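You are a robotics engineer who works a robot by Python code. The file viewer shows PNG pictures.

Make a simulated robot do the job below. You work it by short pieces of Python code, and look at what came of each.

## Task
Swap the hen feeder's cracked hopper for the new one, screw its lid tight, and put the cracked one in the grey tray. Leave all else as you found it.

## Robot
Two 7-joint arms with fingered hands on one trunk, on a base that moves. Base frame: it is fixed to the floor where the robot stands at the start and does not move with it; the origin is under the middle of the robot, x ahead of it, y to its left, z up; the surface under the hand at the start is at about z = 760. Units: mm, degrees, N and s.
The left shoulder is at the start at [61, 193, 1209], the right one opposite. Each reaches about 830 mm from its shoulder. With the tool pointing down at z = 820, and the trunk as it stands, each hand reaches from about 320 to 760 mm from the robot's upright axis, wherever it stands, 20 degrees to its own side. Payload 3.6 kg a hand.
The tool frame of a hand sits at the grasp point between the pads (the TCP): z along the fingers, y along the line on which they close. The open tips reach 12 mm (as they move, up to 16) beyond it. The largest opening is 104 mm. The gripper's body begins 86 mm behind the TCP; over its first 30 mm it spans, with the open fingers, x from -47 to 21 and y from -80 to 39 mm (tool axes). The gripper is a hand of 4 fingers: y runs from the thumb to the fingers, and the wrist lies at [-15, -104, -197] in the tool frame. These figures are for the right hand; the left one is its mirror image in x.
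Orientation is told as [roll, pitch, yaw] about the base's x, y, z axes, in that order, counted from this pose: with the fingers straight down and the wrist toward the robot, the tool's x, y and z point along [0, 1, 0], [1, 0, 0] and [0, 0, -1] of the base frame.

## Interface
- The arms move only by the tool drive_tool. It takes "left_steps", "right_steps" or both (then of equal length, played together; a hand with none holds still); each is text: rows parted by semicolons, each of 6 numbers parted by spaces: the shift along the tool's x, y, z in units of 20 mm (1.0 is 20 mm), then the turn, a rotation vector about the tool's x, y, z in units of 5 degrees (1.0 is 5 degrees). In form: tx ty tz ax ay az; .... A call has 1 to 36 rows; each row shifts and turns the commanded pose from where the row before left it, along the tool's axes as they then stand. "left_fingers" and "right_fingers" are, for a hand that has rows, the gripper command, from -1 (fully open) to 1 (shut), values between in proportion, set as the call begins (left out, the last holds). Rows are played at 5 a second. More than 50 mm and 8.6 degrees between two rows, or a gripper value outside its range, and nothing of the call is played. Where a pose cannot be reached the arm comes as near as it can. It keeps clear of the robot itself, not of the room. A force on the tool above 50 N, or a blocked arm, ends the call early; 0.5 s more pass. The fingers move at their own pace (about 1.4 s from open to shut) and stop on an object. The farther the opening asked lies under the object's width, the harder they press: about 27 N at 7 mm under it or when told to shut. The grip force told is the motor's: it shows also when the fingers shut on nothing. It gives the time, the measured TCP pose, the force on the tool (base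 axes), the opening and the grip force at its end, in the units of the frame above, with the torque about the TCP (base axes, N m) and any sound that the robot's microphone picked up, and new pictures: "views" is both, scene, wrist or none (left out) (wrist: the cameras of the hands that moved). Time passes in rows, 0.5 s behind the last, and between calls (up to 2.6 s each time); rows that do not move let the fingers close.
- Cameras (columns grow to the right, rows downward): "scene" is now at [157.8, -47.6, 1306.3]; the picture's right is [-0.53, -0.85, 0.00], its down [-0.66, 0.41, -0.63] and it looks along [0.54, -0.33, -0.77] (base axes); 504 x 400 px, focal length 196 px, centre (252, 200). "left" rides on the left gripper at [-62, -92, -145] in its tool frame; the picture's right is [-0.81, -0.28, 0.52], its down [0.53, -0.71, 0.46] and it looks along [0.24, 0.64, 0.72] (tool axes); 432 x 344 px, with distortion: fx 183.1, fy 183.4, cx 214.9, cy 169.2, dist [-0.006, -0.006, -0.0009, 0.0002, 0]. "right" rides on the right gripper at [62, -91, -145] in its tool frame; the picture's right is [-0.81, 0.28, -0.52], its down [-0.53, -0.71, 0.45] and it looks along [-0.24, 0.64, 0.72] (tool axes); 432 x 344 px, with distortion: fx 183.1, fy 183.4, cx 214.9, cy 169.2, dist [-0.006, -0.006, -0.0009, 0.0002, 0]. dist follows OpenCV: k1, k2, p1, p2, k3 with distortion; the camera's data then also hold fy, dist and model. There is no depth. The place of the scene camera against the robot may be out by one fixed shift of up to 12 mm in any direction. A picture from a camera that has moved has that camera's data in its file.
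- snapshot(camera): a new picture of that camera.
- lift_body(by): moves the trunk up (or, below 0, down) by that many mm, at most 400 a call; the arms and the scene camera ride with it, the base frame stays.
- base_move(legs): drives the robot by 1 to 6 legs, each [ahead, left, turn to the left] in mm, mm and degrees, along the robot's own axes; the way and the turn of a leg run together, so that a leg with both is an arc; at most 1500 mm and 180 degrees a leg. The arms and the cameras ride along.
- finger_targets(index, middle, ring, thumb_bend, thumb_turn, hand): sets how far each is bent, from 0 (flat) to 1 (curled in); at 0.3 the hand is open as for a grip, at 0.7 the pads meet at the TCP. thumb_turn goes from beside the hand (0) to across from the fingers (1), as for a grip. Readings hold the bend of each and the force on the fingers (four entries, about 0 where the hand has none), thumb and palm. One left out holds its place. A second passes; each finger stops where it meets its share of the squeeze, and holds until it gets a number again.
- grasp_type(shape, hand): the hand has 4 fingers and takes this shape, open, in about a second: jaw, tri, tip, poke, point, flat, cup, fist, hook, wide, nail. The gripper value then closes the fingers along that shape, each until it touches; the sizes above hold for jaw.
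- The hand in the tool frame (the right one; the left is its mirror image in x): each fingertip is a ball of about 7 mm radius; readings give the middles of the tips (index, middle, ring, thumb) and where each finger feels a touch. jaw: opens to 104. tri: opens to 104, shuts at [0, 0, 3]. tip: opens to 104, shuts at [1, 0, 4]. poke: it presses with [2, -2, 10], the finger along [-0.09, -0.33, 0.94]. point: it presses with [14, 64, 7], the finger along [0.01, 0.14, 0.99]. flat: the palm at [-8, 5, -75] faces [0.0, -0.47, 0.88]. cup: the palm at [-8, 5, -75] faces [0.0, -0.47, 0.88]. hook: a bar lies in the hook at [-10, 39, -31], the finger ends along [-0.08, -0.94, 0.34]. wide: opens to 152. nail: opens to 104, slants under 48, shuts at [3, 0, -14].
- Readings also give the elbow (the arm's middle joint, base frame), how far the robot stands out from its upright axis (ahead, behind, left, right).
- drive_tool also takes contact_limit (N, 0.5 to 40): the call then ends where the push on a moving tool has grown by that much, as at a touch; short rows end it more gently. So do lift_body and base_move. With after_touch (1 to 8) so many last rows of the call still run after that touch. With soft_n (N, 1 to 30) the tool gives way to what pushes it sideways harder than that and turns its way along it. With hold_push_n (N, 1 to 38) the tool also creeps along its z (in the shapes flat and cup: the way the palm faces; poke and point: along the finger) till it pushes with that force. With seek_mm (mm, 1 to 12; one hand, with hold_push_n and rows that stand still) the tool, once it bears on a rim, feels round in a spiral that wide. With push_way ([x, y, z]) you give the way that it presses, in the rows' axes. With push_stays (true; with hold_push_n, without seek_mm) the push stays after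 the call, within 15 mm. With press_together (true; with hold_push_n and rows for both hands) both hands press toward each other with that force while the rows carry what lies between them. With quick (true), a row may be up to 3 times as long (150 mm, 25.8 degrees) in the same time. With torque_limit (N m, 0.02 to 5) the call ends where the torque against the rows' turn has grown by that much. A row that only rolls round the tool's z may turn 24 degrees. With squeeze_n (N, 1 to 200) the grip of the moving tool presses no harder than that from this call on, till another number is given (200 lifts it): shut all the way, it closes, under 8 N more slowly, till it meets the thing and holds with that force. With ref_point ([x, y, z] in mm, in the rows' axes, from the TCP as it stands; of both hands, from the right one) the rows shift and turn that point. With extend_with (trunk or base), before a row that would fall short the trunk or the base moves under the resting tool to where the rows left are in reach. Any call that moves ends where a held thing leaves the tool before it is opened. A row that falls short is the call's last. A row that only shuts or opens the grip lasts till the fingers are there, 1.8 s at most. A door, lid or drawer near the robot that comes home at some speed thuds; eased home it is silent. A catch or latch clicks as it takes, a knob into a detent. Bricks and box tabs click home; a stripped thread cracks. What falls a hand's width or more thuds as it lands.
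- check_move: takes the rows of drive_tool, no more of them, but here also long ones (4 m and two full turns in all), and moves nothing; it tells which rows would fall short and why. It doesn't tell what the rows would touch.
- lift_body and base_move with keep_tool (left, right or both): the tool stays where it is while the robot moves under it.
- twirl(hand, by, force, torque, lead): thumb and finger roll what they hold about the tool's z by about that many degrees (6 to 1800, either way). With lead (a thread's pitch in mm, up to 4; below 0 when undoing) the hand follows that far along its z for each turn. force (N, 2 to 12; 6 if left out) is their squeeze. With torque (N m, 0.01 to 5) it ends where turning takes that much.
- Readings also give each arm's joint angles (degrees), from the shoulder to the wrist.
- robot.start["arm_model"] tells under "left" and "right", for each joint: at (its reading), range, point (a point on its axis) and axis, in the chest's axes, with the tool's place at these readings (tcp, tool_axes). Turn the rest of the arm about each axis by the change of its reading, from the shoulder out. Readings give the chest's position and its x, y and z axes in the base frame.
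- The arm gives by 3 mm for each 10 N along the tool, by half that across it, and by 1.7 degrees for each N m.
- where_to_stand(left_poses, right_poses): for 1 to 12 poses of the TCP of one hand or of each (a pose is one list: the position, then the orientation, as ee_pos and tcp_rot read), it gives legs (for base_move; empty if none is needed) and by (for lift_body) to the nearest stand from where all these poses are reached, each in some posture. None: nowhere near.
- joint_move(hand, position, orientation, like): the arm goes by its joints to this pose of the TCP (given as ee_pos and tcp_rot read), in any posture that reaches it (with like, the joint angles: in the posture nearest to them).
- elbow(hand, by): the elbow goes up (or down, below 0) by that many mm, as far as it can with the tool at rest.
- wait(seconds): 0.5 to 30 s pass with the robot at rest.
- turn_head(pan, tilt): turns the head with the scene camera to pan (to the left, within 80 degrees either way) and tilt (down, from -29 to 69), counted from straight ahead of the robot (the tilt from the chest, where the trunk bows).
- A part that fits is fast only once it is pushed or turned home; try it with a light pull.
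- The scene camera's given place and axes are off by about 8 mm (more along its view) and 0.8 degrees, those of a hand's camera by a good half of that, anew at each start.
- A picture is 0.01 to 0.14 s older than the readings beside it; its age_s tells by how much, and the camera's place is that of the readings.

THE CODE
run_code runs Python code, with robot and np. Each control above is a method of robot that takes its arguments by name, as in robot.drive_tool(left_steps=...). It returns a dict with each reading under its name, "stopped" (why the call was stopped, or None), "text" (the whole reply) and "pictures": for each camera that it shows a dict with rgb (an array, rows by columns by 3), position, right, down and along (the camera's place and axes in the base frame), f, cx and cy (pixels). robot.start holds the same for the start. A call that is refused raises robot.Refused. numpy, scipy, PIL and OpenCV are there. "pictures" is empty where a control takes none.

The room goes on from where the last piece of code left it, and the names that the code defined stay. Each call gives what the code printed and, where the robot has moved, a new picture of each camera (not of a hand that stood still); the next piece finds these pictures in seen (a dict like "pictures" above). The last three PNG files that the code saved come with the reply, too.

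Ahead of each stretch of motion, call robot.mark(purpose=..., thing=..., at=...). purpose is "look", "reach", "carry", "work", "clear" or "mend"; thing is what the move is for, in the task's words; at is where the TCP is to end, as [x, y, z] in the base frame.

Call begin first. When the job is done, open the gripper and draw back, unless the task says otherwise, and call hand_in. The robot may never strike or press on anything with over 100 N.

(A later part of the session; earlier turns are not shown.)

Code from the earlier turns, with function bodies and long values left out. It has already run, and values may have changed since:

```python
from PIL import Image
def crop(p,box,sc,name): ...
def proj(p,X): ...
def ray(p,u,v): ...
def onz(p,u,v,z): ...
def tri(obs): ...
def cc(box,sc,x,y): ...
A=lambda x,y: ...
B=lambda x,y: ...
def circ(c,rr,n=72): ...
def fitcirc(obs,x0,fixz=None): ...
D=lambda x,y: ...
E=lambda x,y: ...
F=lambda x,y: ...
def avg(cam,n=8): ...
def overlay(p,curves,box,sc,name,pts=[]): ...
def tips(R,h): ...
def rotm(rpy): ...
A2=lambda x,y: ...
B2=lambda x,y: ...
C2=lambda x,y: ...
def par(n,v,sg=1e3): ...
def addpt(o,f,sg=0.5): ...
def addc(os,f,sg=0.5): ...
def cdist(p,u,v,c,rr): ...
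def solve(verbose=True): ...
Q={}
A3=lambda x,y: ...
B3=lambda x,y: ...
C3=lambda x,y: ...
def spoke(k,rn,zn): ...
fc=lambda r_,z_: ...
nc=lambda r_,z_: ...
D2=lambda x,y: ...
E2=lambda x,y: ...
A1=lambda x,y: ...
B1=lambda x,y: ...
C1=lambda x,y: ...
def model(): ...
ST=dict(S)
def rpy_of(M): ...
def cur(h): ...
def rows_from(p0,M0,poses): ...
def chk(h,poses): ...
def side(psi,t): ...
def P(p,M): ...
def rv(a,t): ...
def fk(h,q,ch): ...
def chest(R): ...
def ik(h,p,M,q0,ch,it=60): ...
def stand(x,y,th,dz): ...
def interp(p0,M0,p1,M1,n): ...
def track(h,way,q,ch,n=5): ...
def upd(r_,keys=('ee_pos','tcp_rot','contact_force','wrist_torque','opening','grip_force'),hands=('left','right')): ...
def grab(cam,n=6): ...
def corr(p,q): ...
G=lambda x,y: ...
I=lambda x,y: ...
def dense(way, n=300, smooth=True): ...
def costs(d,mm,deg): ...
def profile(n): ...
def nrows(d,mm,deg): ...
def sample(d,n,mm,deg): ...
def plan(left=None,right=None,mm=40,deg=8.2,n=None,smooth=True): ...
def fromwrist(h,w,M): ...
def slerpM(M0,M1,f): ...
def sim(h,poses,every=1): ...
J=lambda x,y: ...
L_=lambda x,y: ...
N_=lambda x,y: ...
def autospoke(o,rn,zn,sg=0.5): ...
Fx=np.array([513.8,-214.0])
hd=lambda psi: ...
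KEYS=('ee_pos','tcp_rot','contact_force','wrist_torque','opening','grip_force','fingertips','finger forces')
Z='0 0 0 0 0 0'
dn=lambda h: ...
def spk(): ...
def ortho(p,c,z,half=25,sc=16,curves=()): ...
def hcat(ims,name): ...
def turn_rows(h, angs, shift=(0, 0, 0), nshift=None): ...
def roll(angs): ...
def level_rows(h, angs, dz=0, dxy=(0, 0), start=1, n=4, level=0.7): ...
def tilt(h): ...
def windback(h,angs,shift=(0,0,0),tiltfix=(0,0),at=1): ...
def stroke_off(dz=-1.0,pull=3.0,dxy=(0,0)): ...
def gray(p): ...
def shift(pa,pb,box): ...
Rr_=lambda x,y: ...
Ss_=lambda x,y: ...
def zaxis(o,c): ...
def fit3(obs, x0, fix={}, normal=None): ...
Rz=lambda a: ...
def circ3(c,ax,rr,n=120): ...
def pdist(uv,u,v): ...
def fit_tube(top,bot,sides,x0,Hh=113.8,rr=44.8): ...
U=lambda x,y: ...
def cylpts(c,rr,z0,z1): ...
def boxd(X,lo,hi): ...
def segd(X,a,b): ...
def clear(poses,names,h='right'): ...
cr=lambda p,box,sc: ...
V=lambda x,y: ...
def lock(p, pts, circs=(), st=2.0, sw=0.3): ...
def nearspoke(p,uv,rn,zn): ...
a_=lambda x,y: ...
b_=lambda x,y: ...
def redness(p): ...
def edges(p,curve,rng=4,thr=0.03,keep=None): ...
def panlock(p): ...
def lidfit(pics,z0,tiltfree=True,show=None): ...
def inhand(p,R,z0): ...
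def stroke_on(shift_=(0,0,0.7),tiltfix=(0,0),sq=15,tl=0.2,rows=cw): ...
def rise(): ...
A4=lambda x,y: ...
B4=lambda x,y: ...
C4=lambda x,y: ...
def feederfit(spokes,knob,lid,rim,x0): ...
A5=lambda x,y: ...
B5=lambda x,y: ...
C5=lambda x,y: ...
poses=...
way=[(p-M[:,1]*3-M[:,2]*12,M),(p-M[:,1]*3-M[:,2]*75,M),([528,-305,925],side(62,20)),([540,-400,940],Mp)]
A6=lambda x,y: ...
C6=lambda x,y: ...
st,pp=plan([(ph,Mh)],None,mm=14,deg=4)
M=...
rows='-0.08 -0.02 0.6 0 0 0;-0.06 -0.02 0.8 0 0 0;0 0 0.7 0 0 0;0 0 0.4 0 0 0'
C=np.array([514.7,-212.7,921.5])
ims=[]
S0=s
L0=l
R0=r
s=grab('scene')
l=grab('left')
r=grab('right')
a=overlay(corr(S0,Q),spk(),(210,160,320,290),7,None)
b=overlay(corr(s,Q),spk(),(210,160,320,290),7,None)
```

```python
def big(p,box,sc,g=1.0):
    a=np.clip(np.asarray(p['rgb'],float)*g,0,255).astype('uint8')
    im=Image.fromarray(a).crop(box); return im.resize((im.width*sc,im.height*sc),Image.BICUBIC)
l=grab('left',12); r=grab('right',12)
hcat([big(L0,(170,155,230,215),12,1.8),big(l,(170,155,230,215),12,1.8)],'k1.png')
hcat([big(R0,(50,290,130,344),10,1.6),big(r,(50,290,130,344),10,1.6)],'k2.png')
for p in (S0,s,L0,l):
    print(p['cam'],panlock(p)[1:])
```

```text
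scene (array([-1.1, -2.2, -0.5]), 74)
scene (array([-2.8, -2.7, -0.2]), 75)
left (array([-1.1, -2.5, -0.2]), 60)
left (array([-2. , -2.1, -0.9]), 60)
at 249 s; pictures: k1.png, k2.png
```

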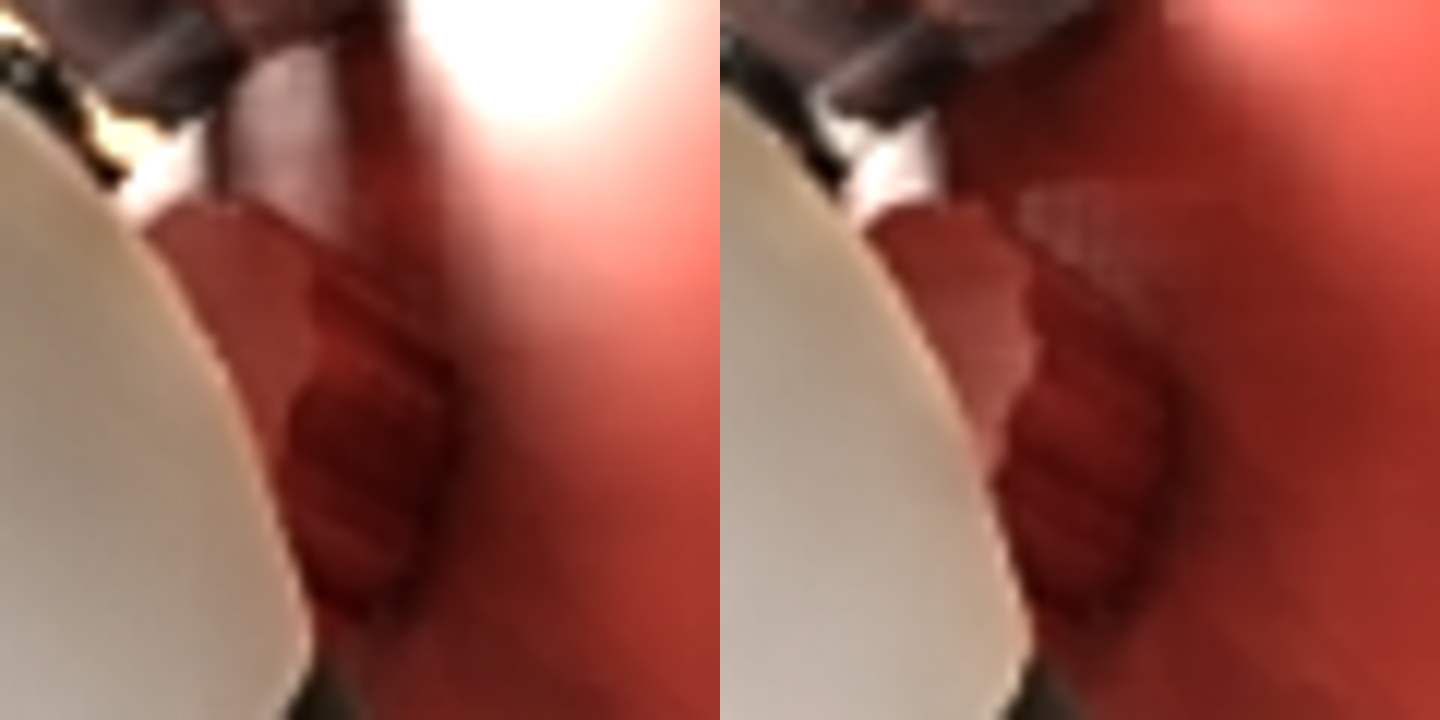

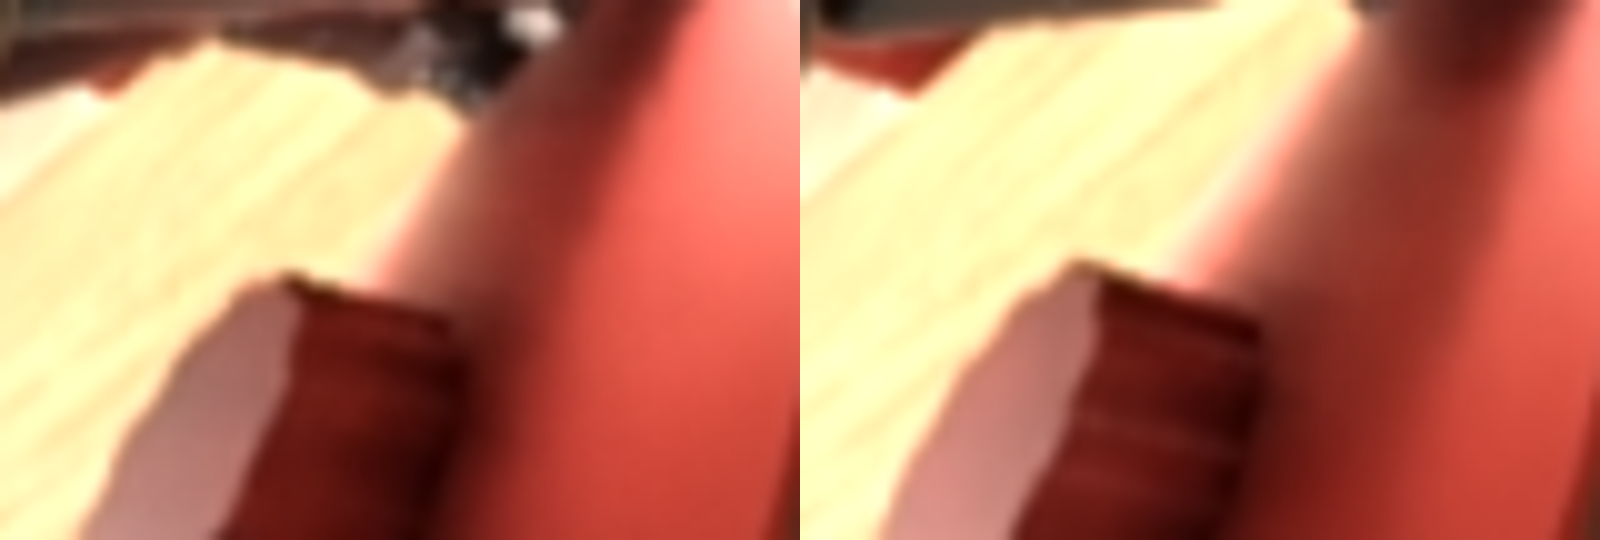

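```python
S1=s;L1=l;R1=r
robot.mark(purpose='work',thing='lid',at=[514,-217,918])
r_=upd(robot.drive_tool(left_steps=';'.join([Z]*2)+';'+roll([-1.0]*18),hold_push_n=14,torque_limit=0.26,ref_point=[4,0,0]),KEYS+('touch',),hands=('left',))
s=grab('scene');l=grab('left',12);r=grab('right',12)
a=overlay(corr(S1,Q),spk(),(210,160,320,290),7,None);b=overlay(corr(s,Q),spk(),(210,160,320,290),7,None)
hcat([a,b],'t3.png')
hcat([big(R1,(50,290,130,344),10,1.6),big(r,(50,290,130,344),10,1.6)],'k3.png')
```

```text
t 251.2 stopped: stopped in row 5 (left hand): the torque grew by the amount asked; the commanded pose is now the measured one
  left {'ee_pos': [514.6, -216.4, 918.3], 'tcp_rot': [-0.2, 0.5, -27.5], 'contact_force': [-1.9, -0.1, 0.8], 'wrist_torque': [0.03, 0.21, 0.27], 'opening': 103.0, 'grip_force': 19.6, 'fingertips': [[-6.4, 58.3, 3.3], [11.5, 53.8, 5.7], [26.6, 51.6, 1.0], [-1.5, -59.6, 0.9]], 'finger forces': [9.9, 7.5, 4.4, 0.0, 22.1, 0.1], 'touch': [[-5.1, 51.6, -6.0], [11.5, 51.8, -2.8], [26.1, 48.2, -3.8], [-0.7, -53.2, -4.4]]}
  | left joints allow a turn about the tool's z of: [190.0, -140.0]
  | stopped in row 5 (left hand): the torque grew by the amount asked; the commanded pose is now the measured one
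at 253 s; pictures: scene, t3.png, k3.png
```

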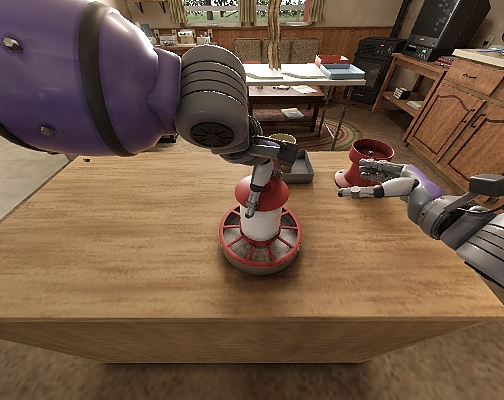

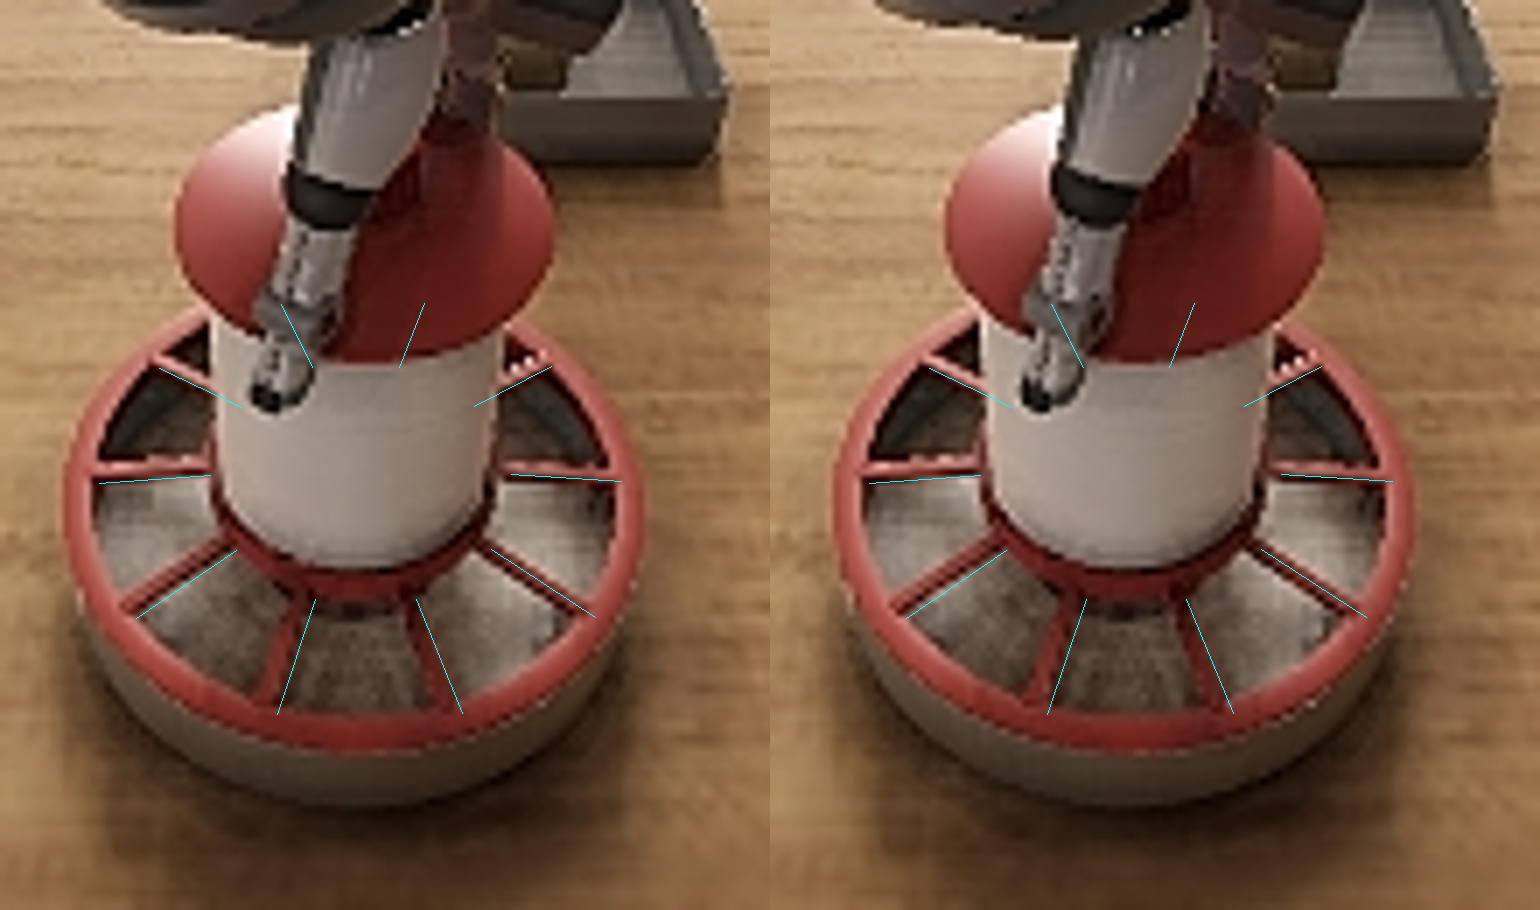

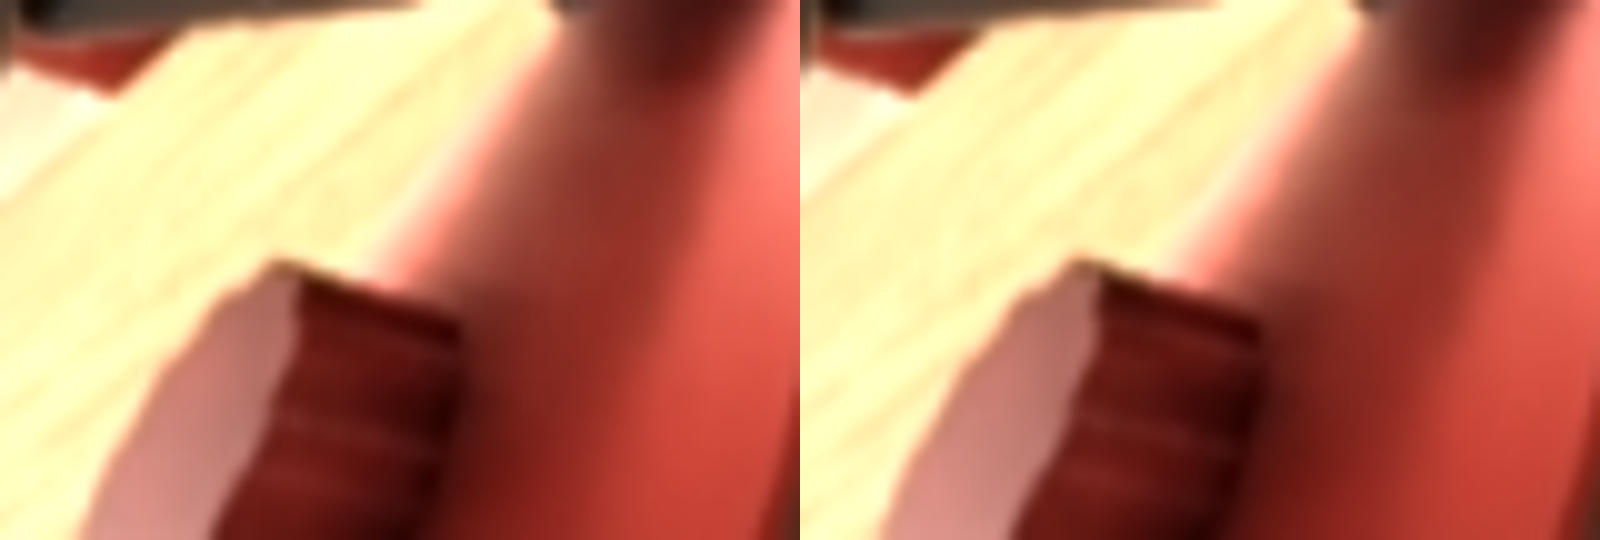

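```python
p,M=cur('left')
way=[(p+[0,0,45],M),(p+[-5,15,85],M),(np.array([455,-70,1025.]),rotm([0,0,-15]))]
st,poses=plan(left=way,mm=28)
rows=';'.join([Z]*3)+';'+st['left_steps']
print([q[0].round() for q in poses['left']])
chk=robot.check_move(left_steps=rows); print(chk['text'][:400])
```

```text
Traceback (most recent call last):
  File "code84", line 1, in <module>
    p,M=cur('left')
        ~~~^^^^^^^^
  File "code7", line 5, in cur
    def cur(h): return np.array(ST[h+'_ee_pos'],float),rotm(ST[h+'_tcp_rot'])
                                                       ~~~~^^^^^^^^^^^^^^^^^^
  File "code4", line 28, in rotm
    def rotm(rpy): return Rot.from_euler('xyz',rpy,degrees=True).as_matrix()@R0
                          ~~~~~~~~~~~~~~~~~~~~~~~~~~~~~~~~~~~~~~~~~~~~~~~~~~^~~
ValueError: matmul: Input operand 1 does not have enough dimensions (has 0, gufunc core with signature (n?,k),(k,m?)->(n?,m?) requires 1)
at 253 s; pictures: none, as the robot has not moved
```

```python
R0=np.array([[0,1,0],[1,0,0],[0,0,-1.]])
p,M=cur('left'); print(p,M.round(2))
way=[(p+[0,0,50],M),(p+[-5,15,90],M),(np.array([455,-70,1025.]),rotm([0,0,-15]))]
st,poses=plan(left=way,mm=28)
rows=';'.join([Z]*3)+';'+st['left_steps']
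print([q[0].round() for q in poses['left']])
chk=robot.check_move(left_steps=rows); print(chk['text'][:400])
```

```text
[ 514.6 -216.4  918.3] [[ 0.46  0.89 -0.01]
 [ 0.89 -0.46  0.  ]
 [-0.   -0.01 -1.  ]]
[array([ 515., -216.,  931.]), array([ 515., -216.,  954.]), array([ 514., -215.,  982.]), array([ 510., -203., 1007.]), array([ 501., -179., 1016.]), array([ 491., -154., 1021.]), array([ 480., -129., 1023.]), array([ 469., -103., 1024.]), array([ 460.,  -81., 1025.]), array([ 455.,  -70., 1025.])]
every row is in reach
left fingertips at the last pose, as now bent (base frame): [[513.0, -91.0, 1022.0], [511.0, -73.0, 1019.0], [515.0, -58.0, 1023.0], [399.0, -53.0, 1023.0]]
at 255 s; pictures: scene
```

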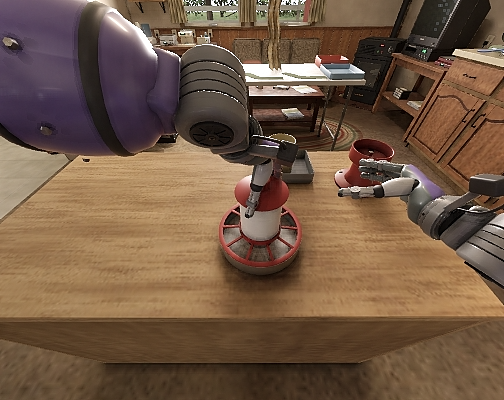

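```python
robot.mark(purpose='clear',thing='lid',at=[455,-70,1025])
r_=upd(robot.drive_tool(left_steps=rows,left_fingers=-1),KEYS)
s=grab('scene',10);l=grab('left',10);r=grab('right',10)
x=lidfit([s,l],922,True,show='f0.png')
a=overlay(corr(s,Q),spk()+model(),(210,160,320,290),7,None)
hcat([a,big(s,(245,115,405,205),7)],'f1.png')
hcat([big(l,(0,0,432,344),2),big(r,(0,0,432,344),2)],'f2.png')
```

```text
t 259.6 stopped: None
  left {'ee_pos': [456.2, -69.9, 1024.7], 'tcp_rot': [0.3, -0.2, -15.6], 'contact_force': [-0.4, -0.9, 0.0], 'wrist_torque': [0.02, 0.03, 0.0], 'opening': 152.0, 'grip_force': 0.1, 'fingertips': [[-5.9, 82.9, -13.7], [11.0, 83.5, -13.3], [27.9, 84.5, -17.9], [0.1, -83.4, -15.5]], 'finger forces': [0.0, 0.0, 0.0, 0.0, 0.1, 0.0]}
  right {'ee_pos': [540.5, -399.5, 938.1], 'tcp_rot': [70.3, 0.5, -39.8], 'contact_force': [0.7, 1.3, 0.0], 'wrist_torque': [0.02, -0.01, 0.02], 'opening': 96.3, 'grip_force': 0.1, 'fingertips': [[6.3, 58.2, 2.8], [-10.8, 58.7, 2.8], [-27.7, 59.7, 0.1], [0.3, -58.8, 0.9]], 'finger forces': [0.0, 0.1, 0.0, 0.0, 0.1, 0.0]}
  | left joints allow a turn about the tool's z of: [210.0, -130.0]
   scene lock [-3.5 -3.1  0.1] 74   left lock [-1.7 -4.  -1.1] 67
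 lid [ 5.1598e+02 -2.1421e+02  9.2321e+02 -3.6100e+00 -5.0000e-02] [71, 75]
at 262 s; pictures: scene, left, f0.png, f1.png, f2.png
```

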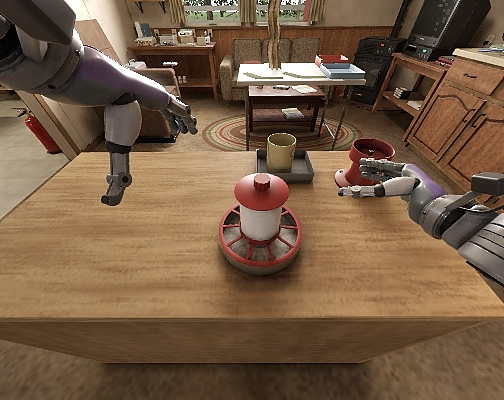

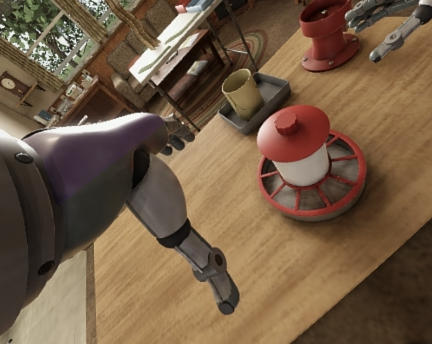

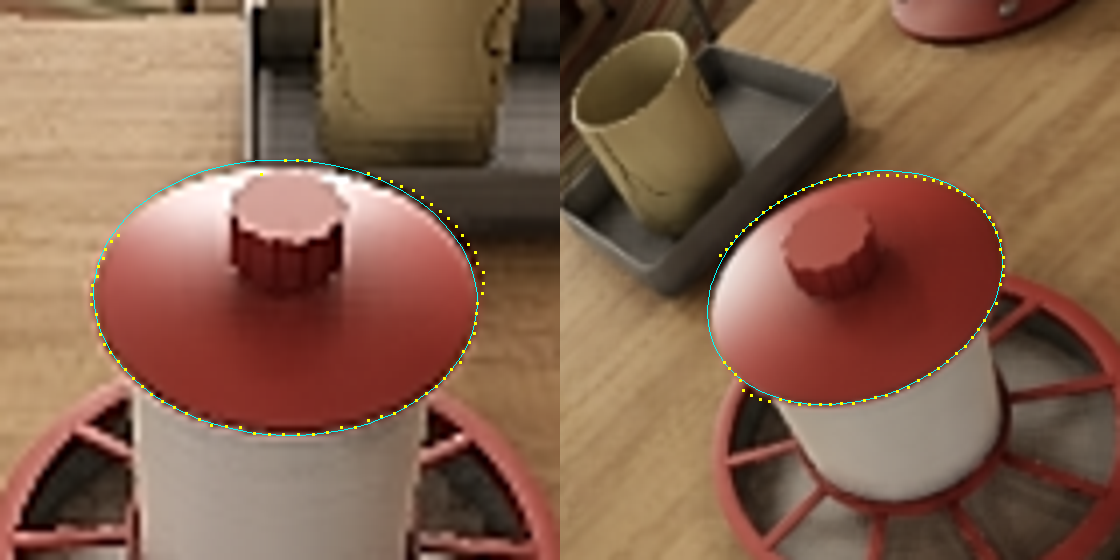

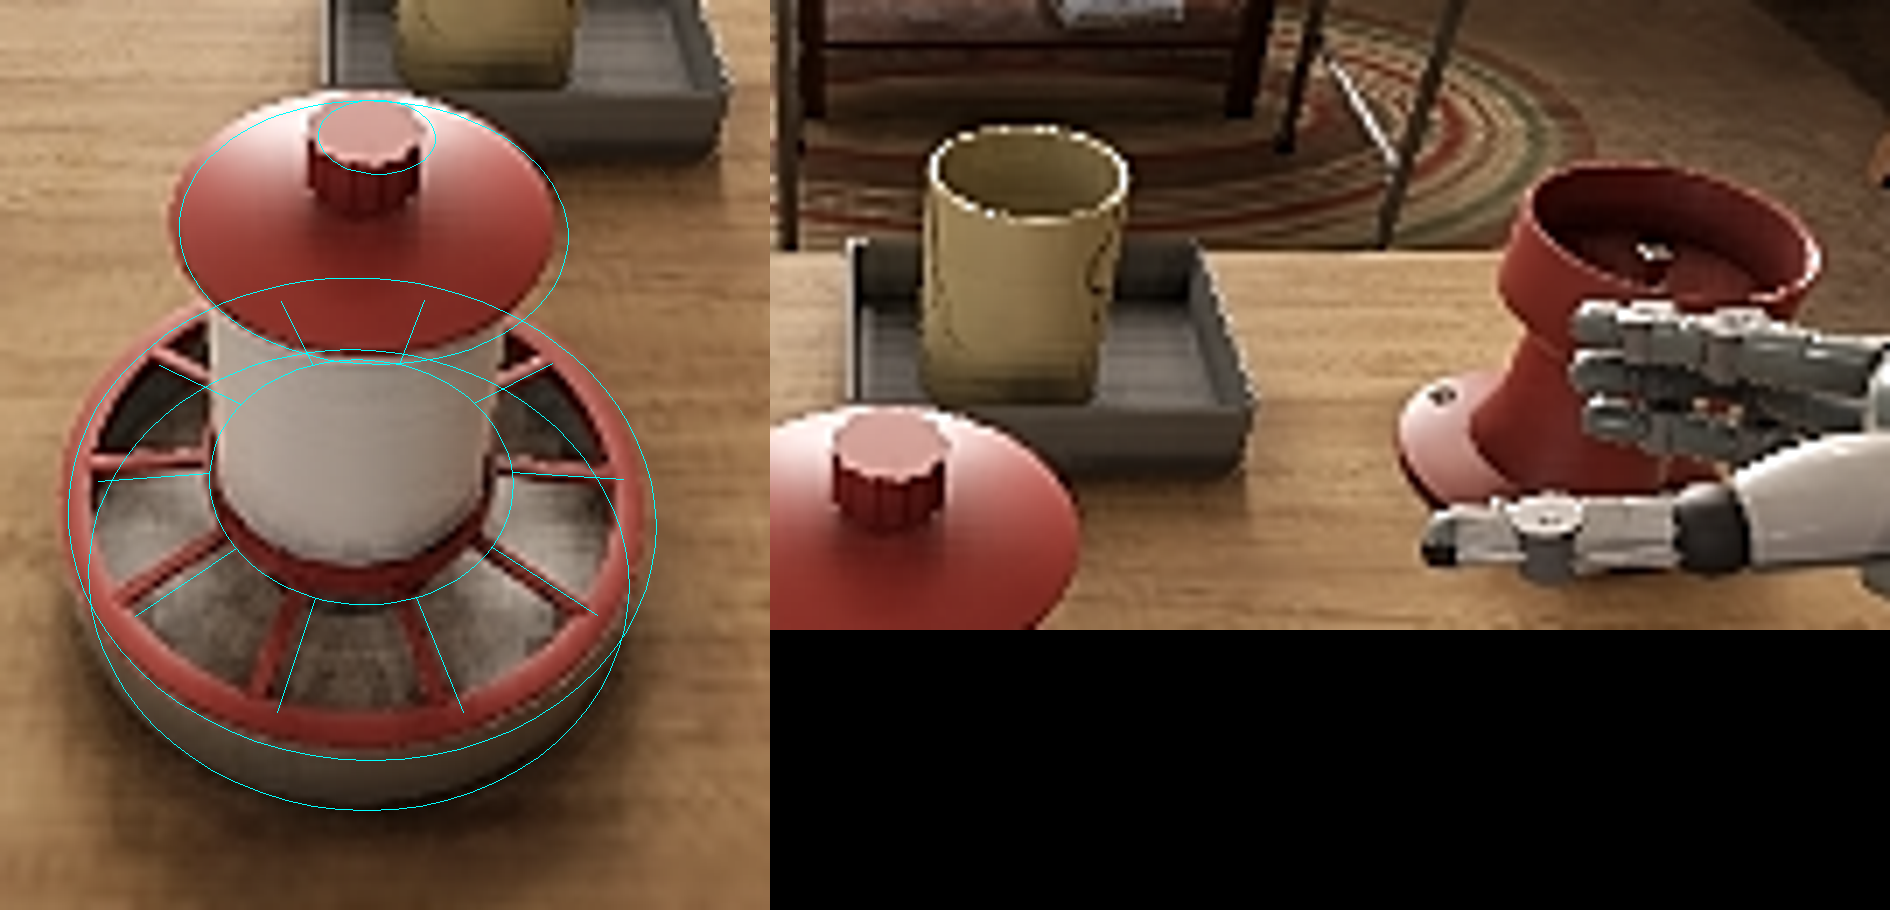

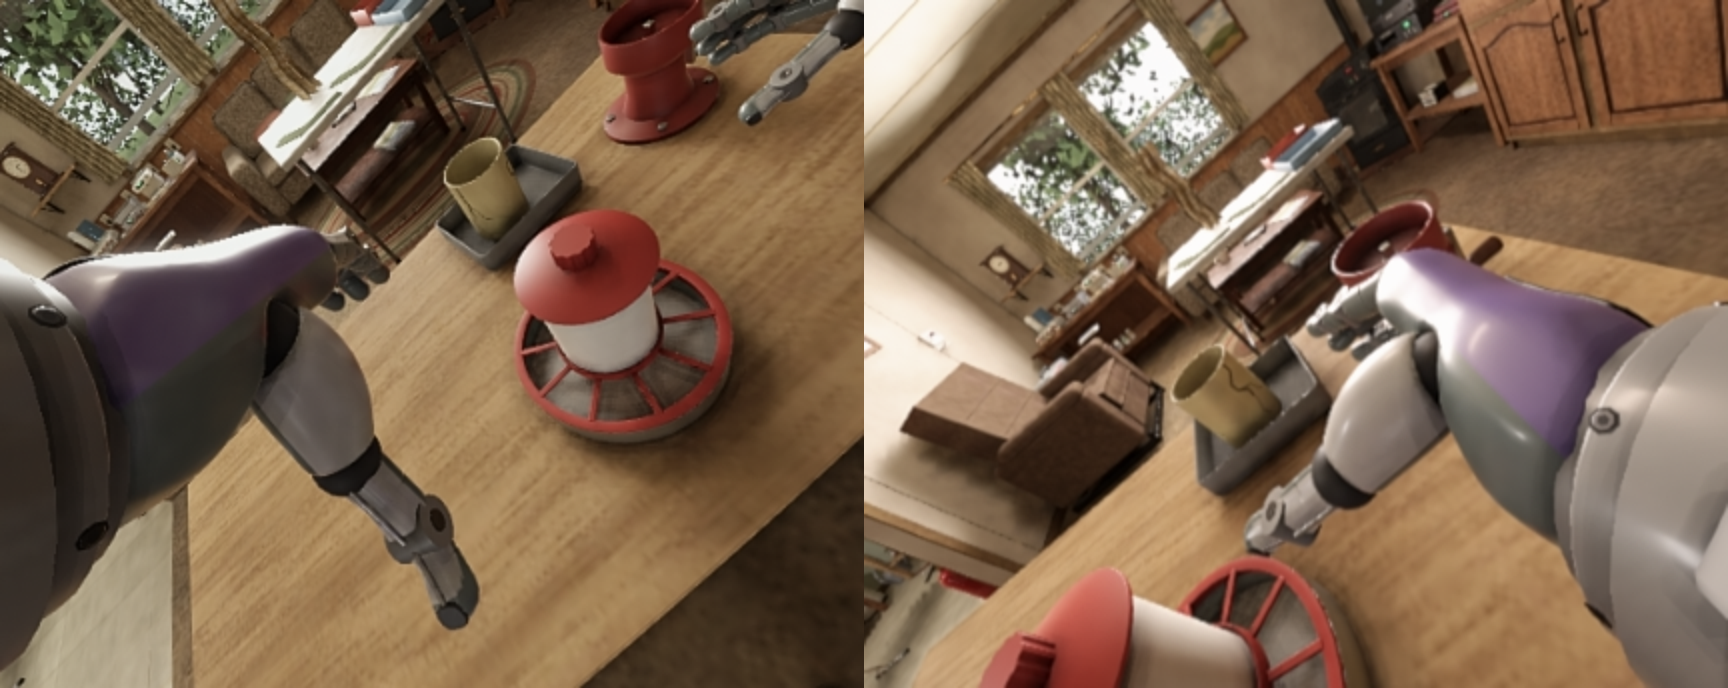

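```python
ims=[]
for p,hw,sc in ((s,55,7),(l,75,5)):
    pk,d,n=panlock(p); pc=corr(pk,Q); c0=proj(pc,[*Fx,860])[0].astype(int)
    ims.append(overlay(pc,model()[:3]+spk(),(c0[0]-hw,c0[1]-hw,c0[0]+hw,c0[1]+hw),sc,None))
hcat(ims,'g1.png')
print(lidfit([s,l],922,False))
```

```text
scene lock [-3.5 -3.1  0.1] 74   left lock [-1.7 -4.  -1.1] 67
 lid [ 515.28 -214.2   921.72   -0.      0.  ] [75, 72]
[ 5.15280021e+02 -2.14195779e+02  9.21715520e+02 -9.26741455e-04
  3.24570753e-04]
at 262 s; pictures: g1.png
```

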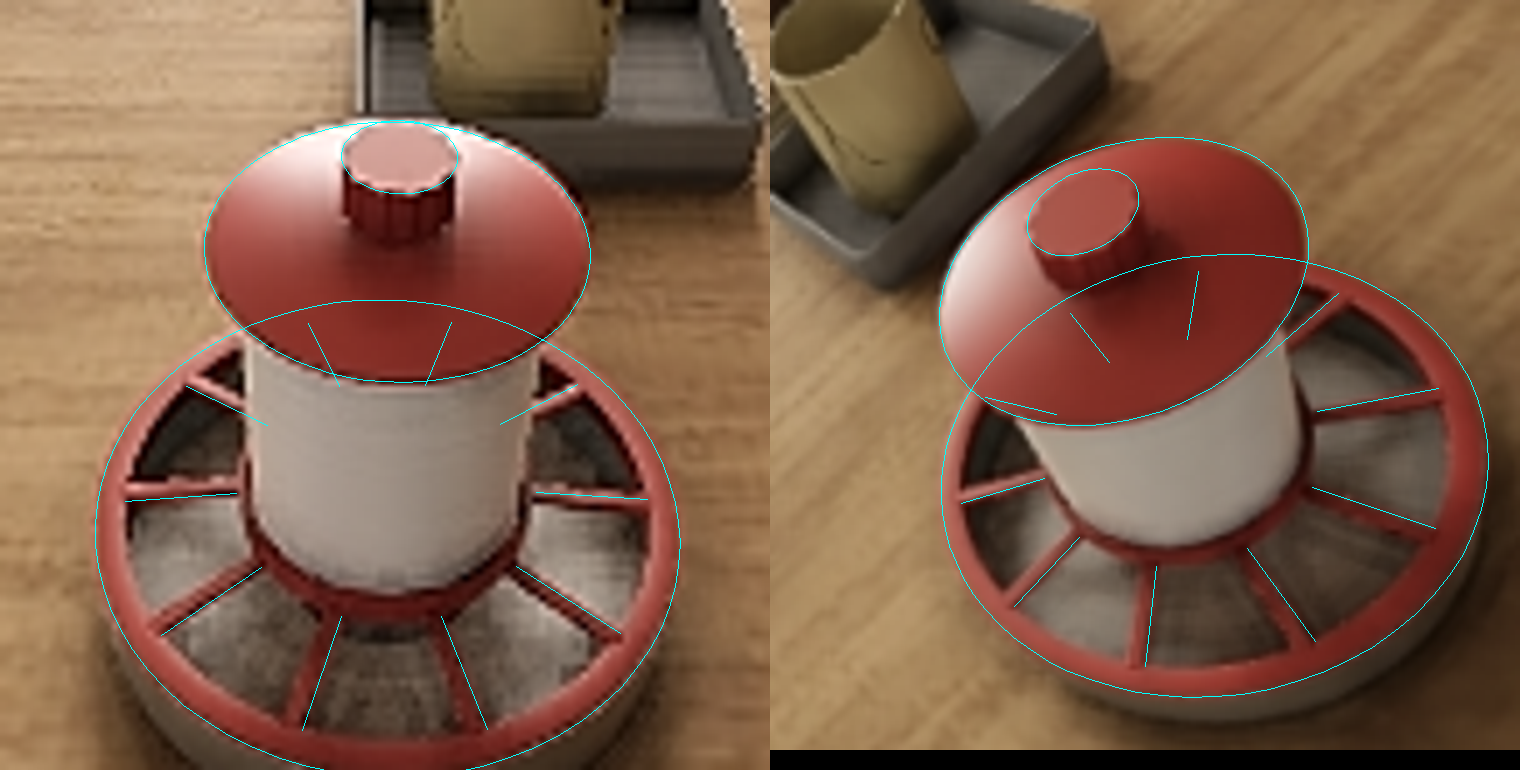

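View /workdir/runs/start0/g1.png

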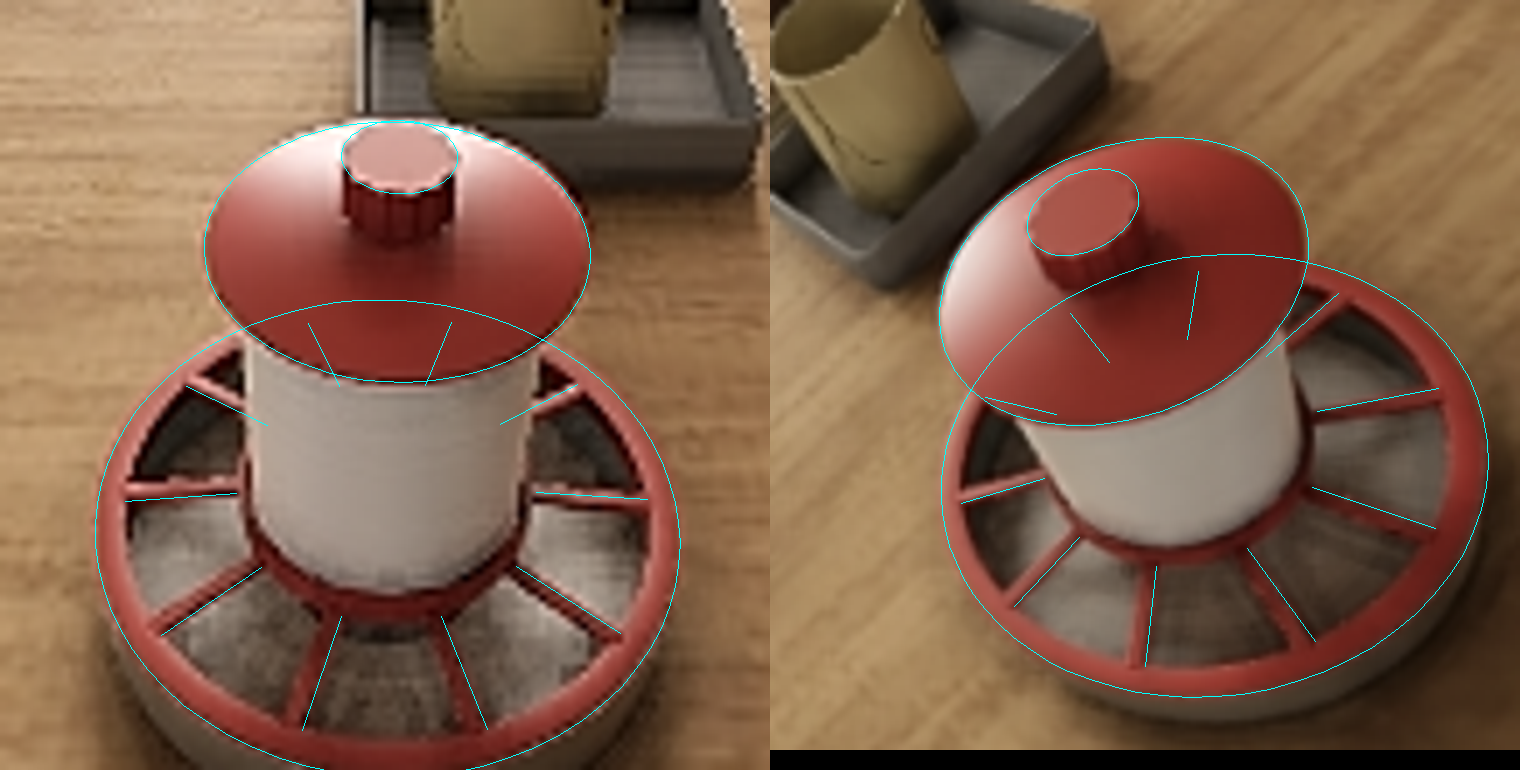

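Request:
hand_in()

```text
Handed in.
```

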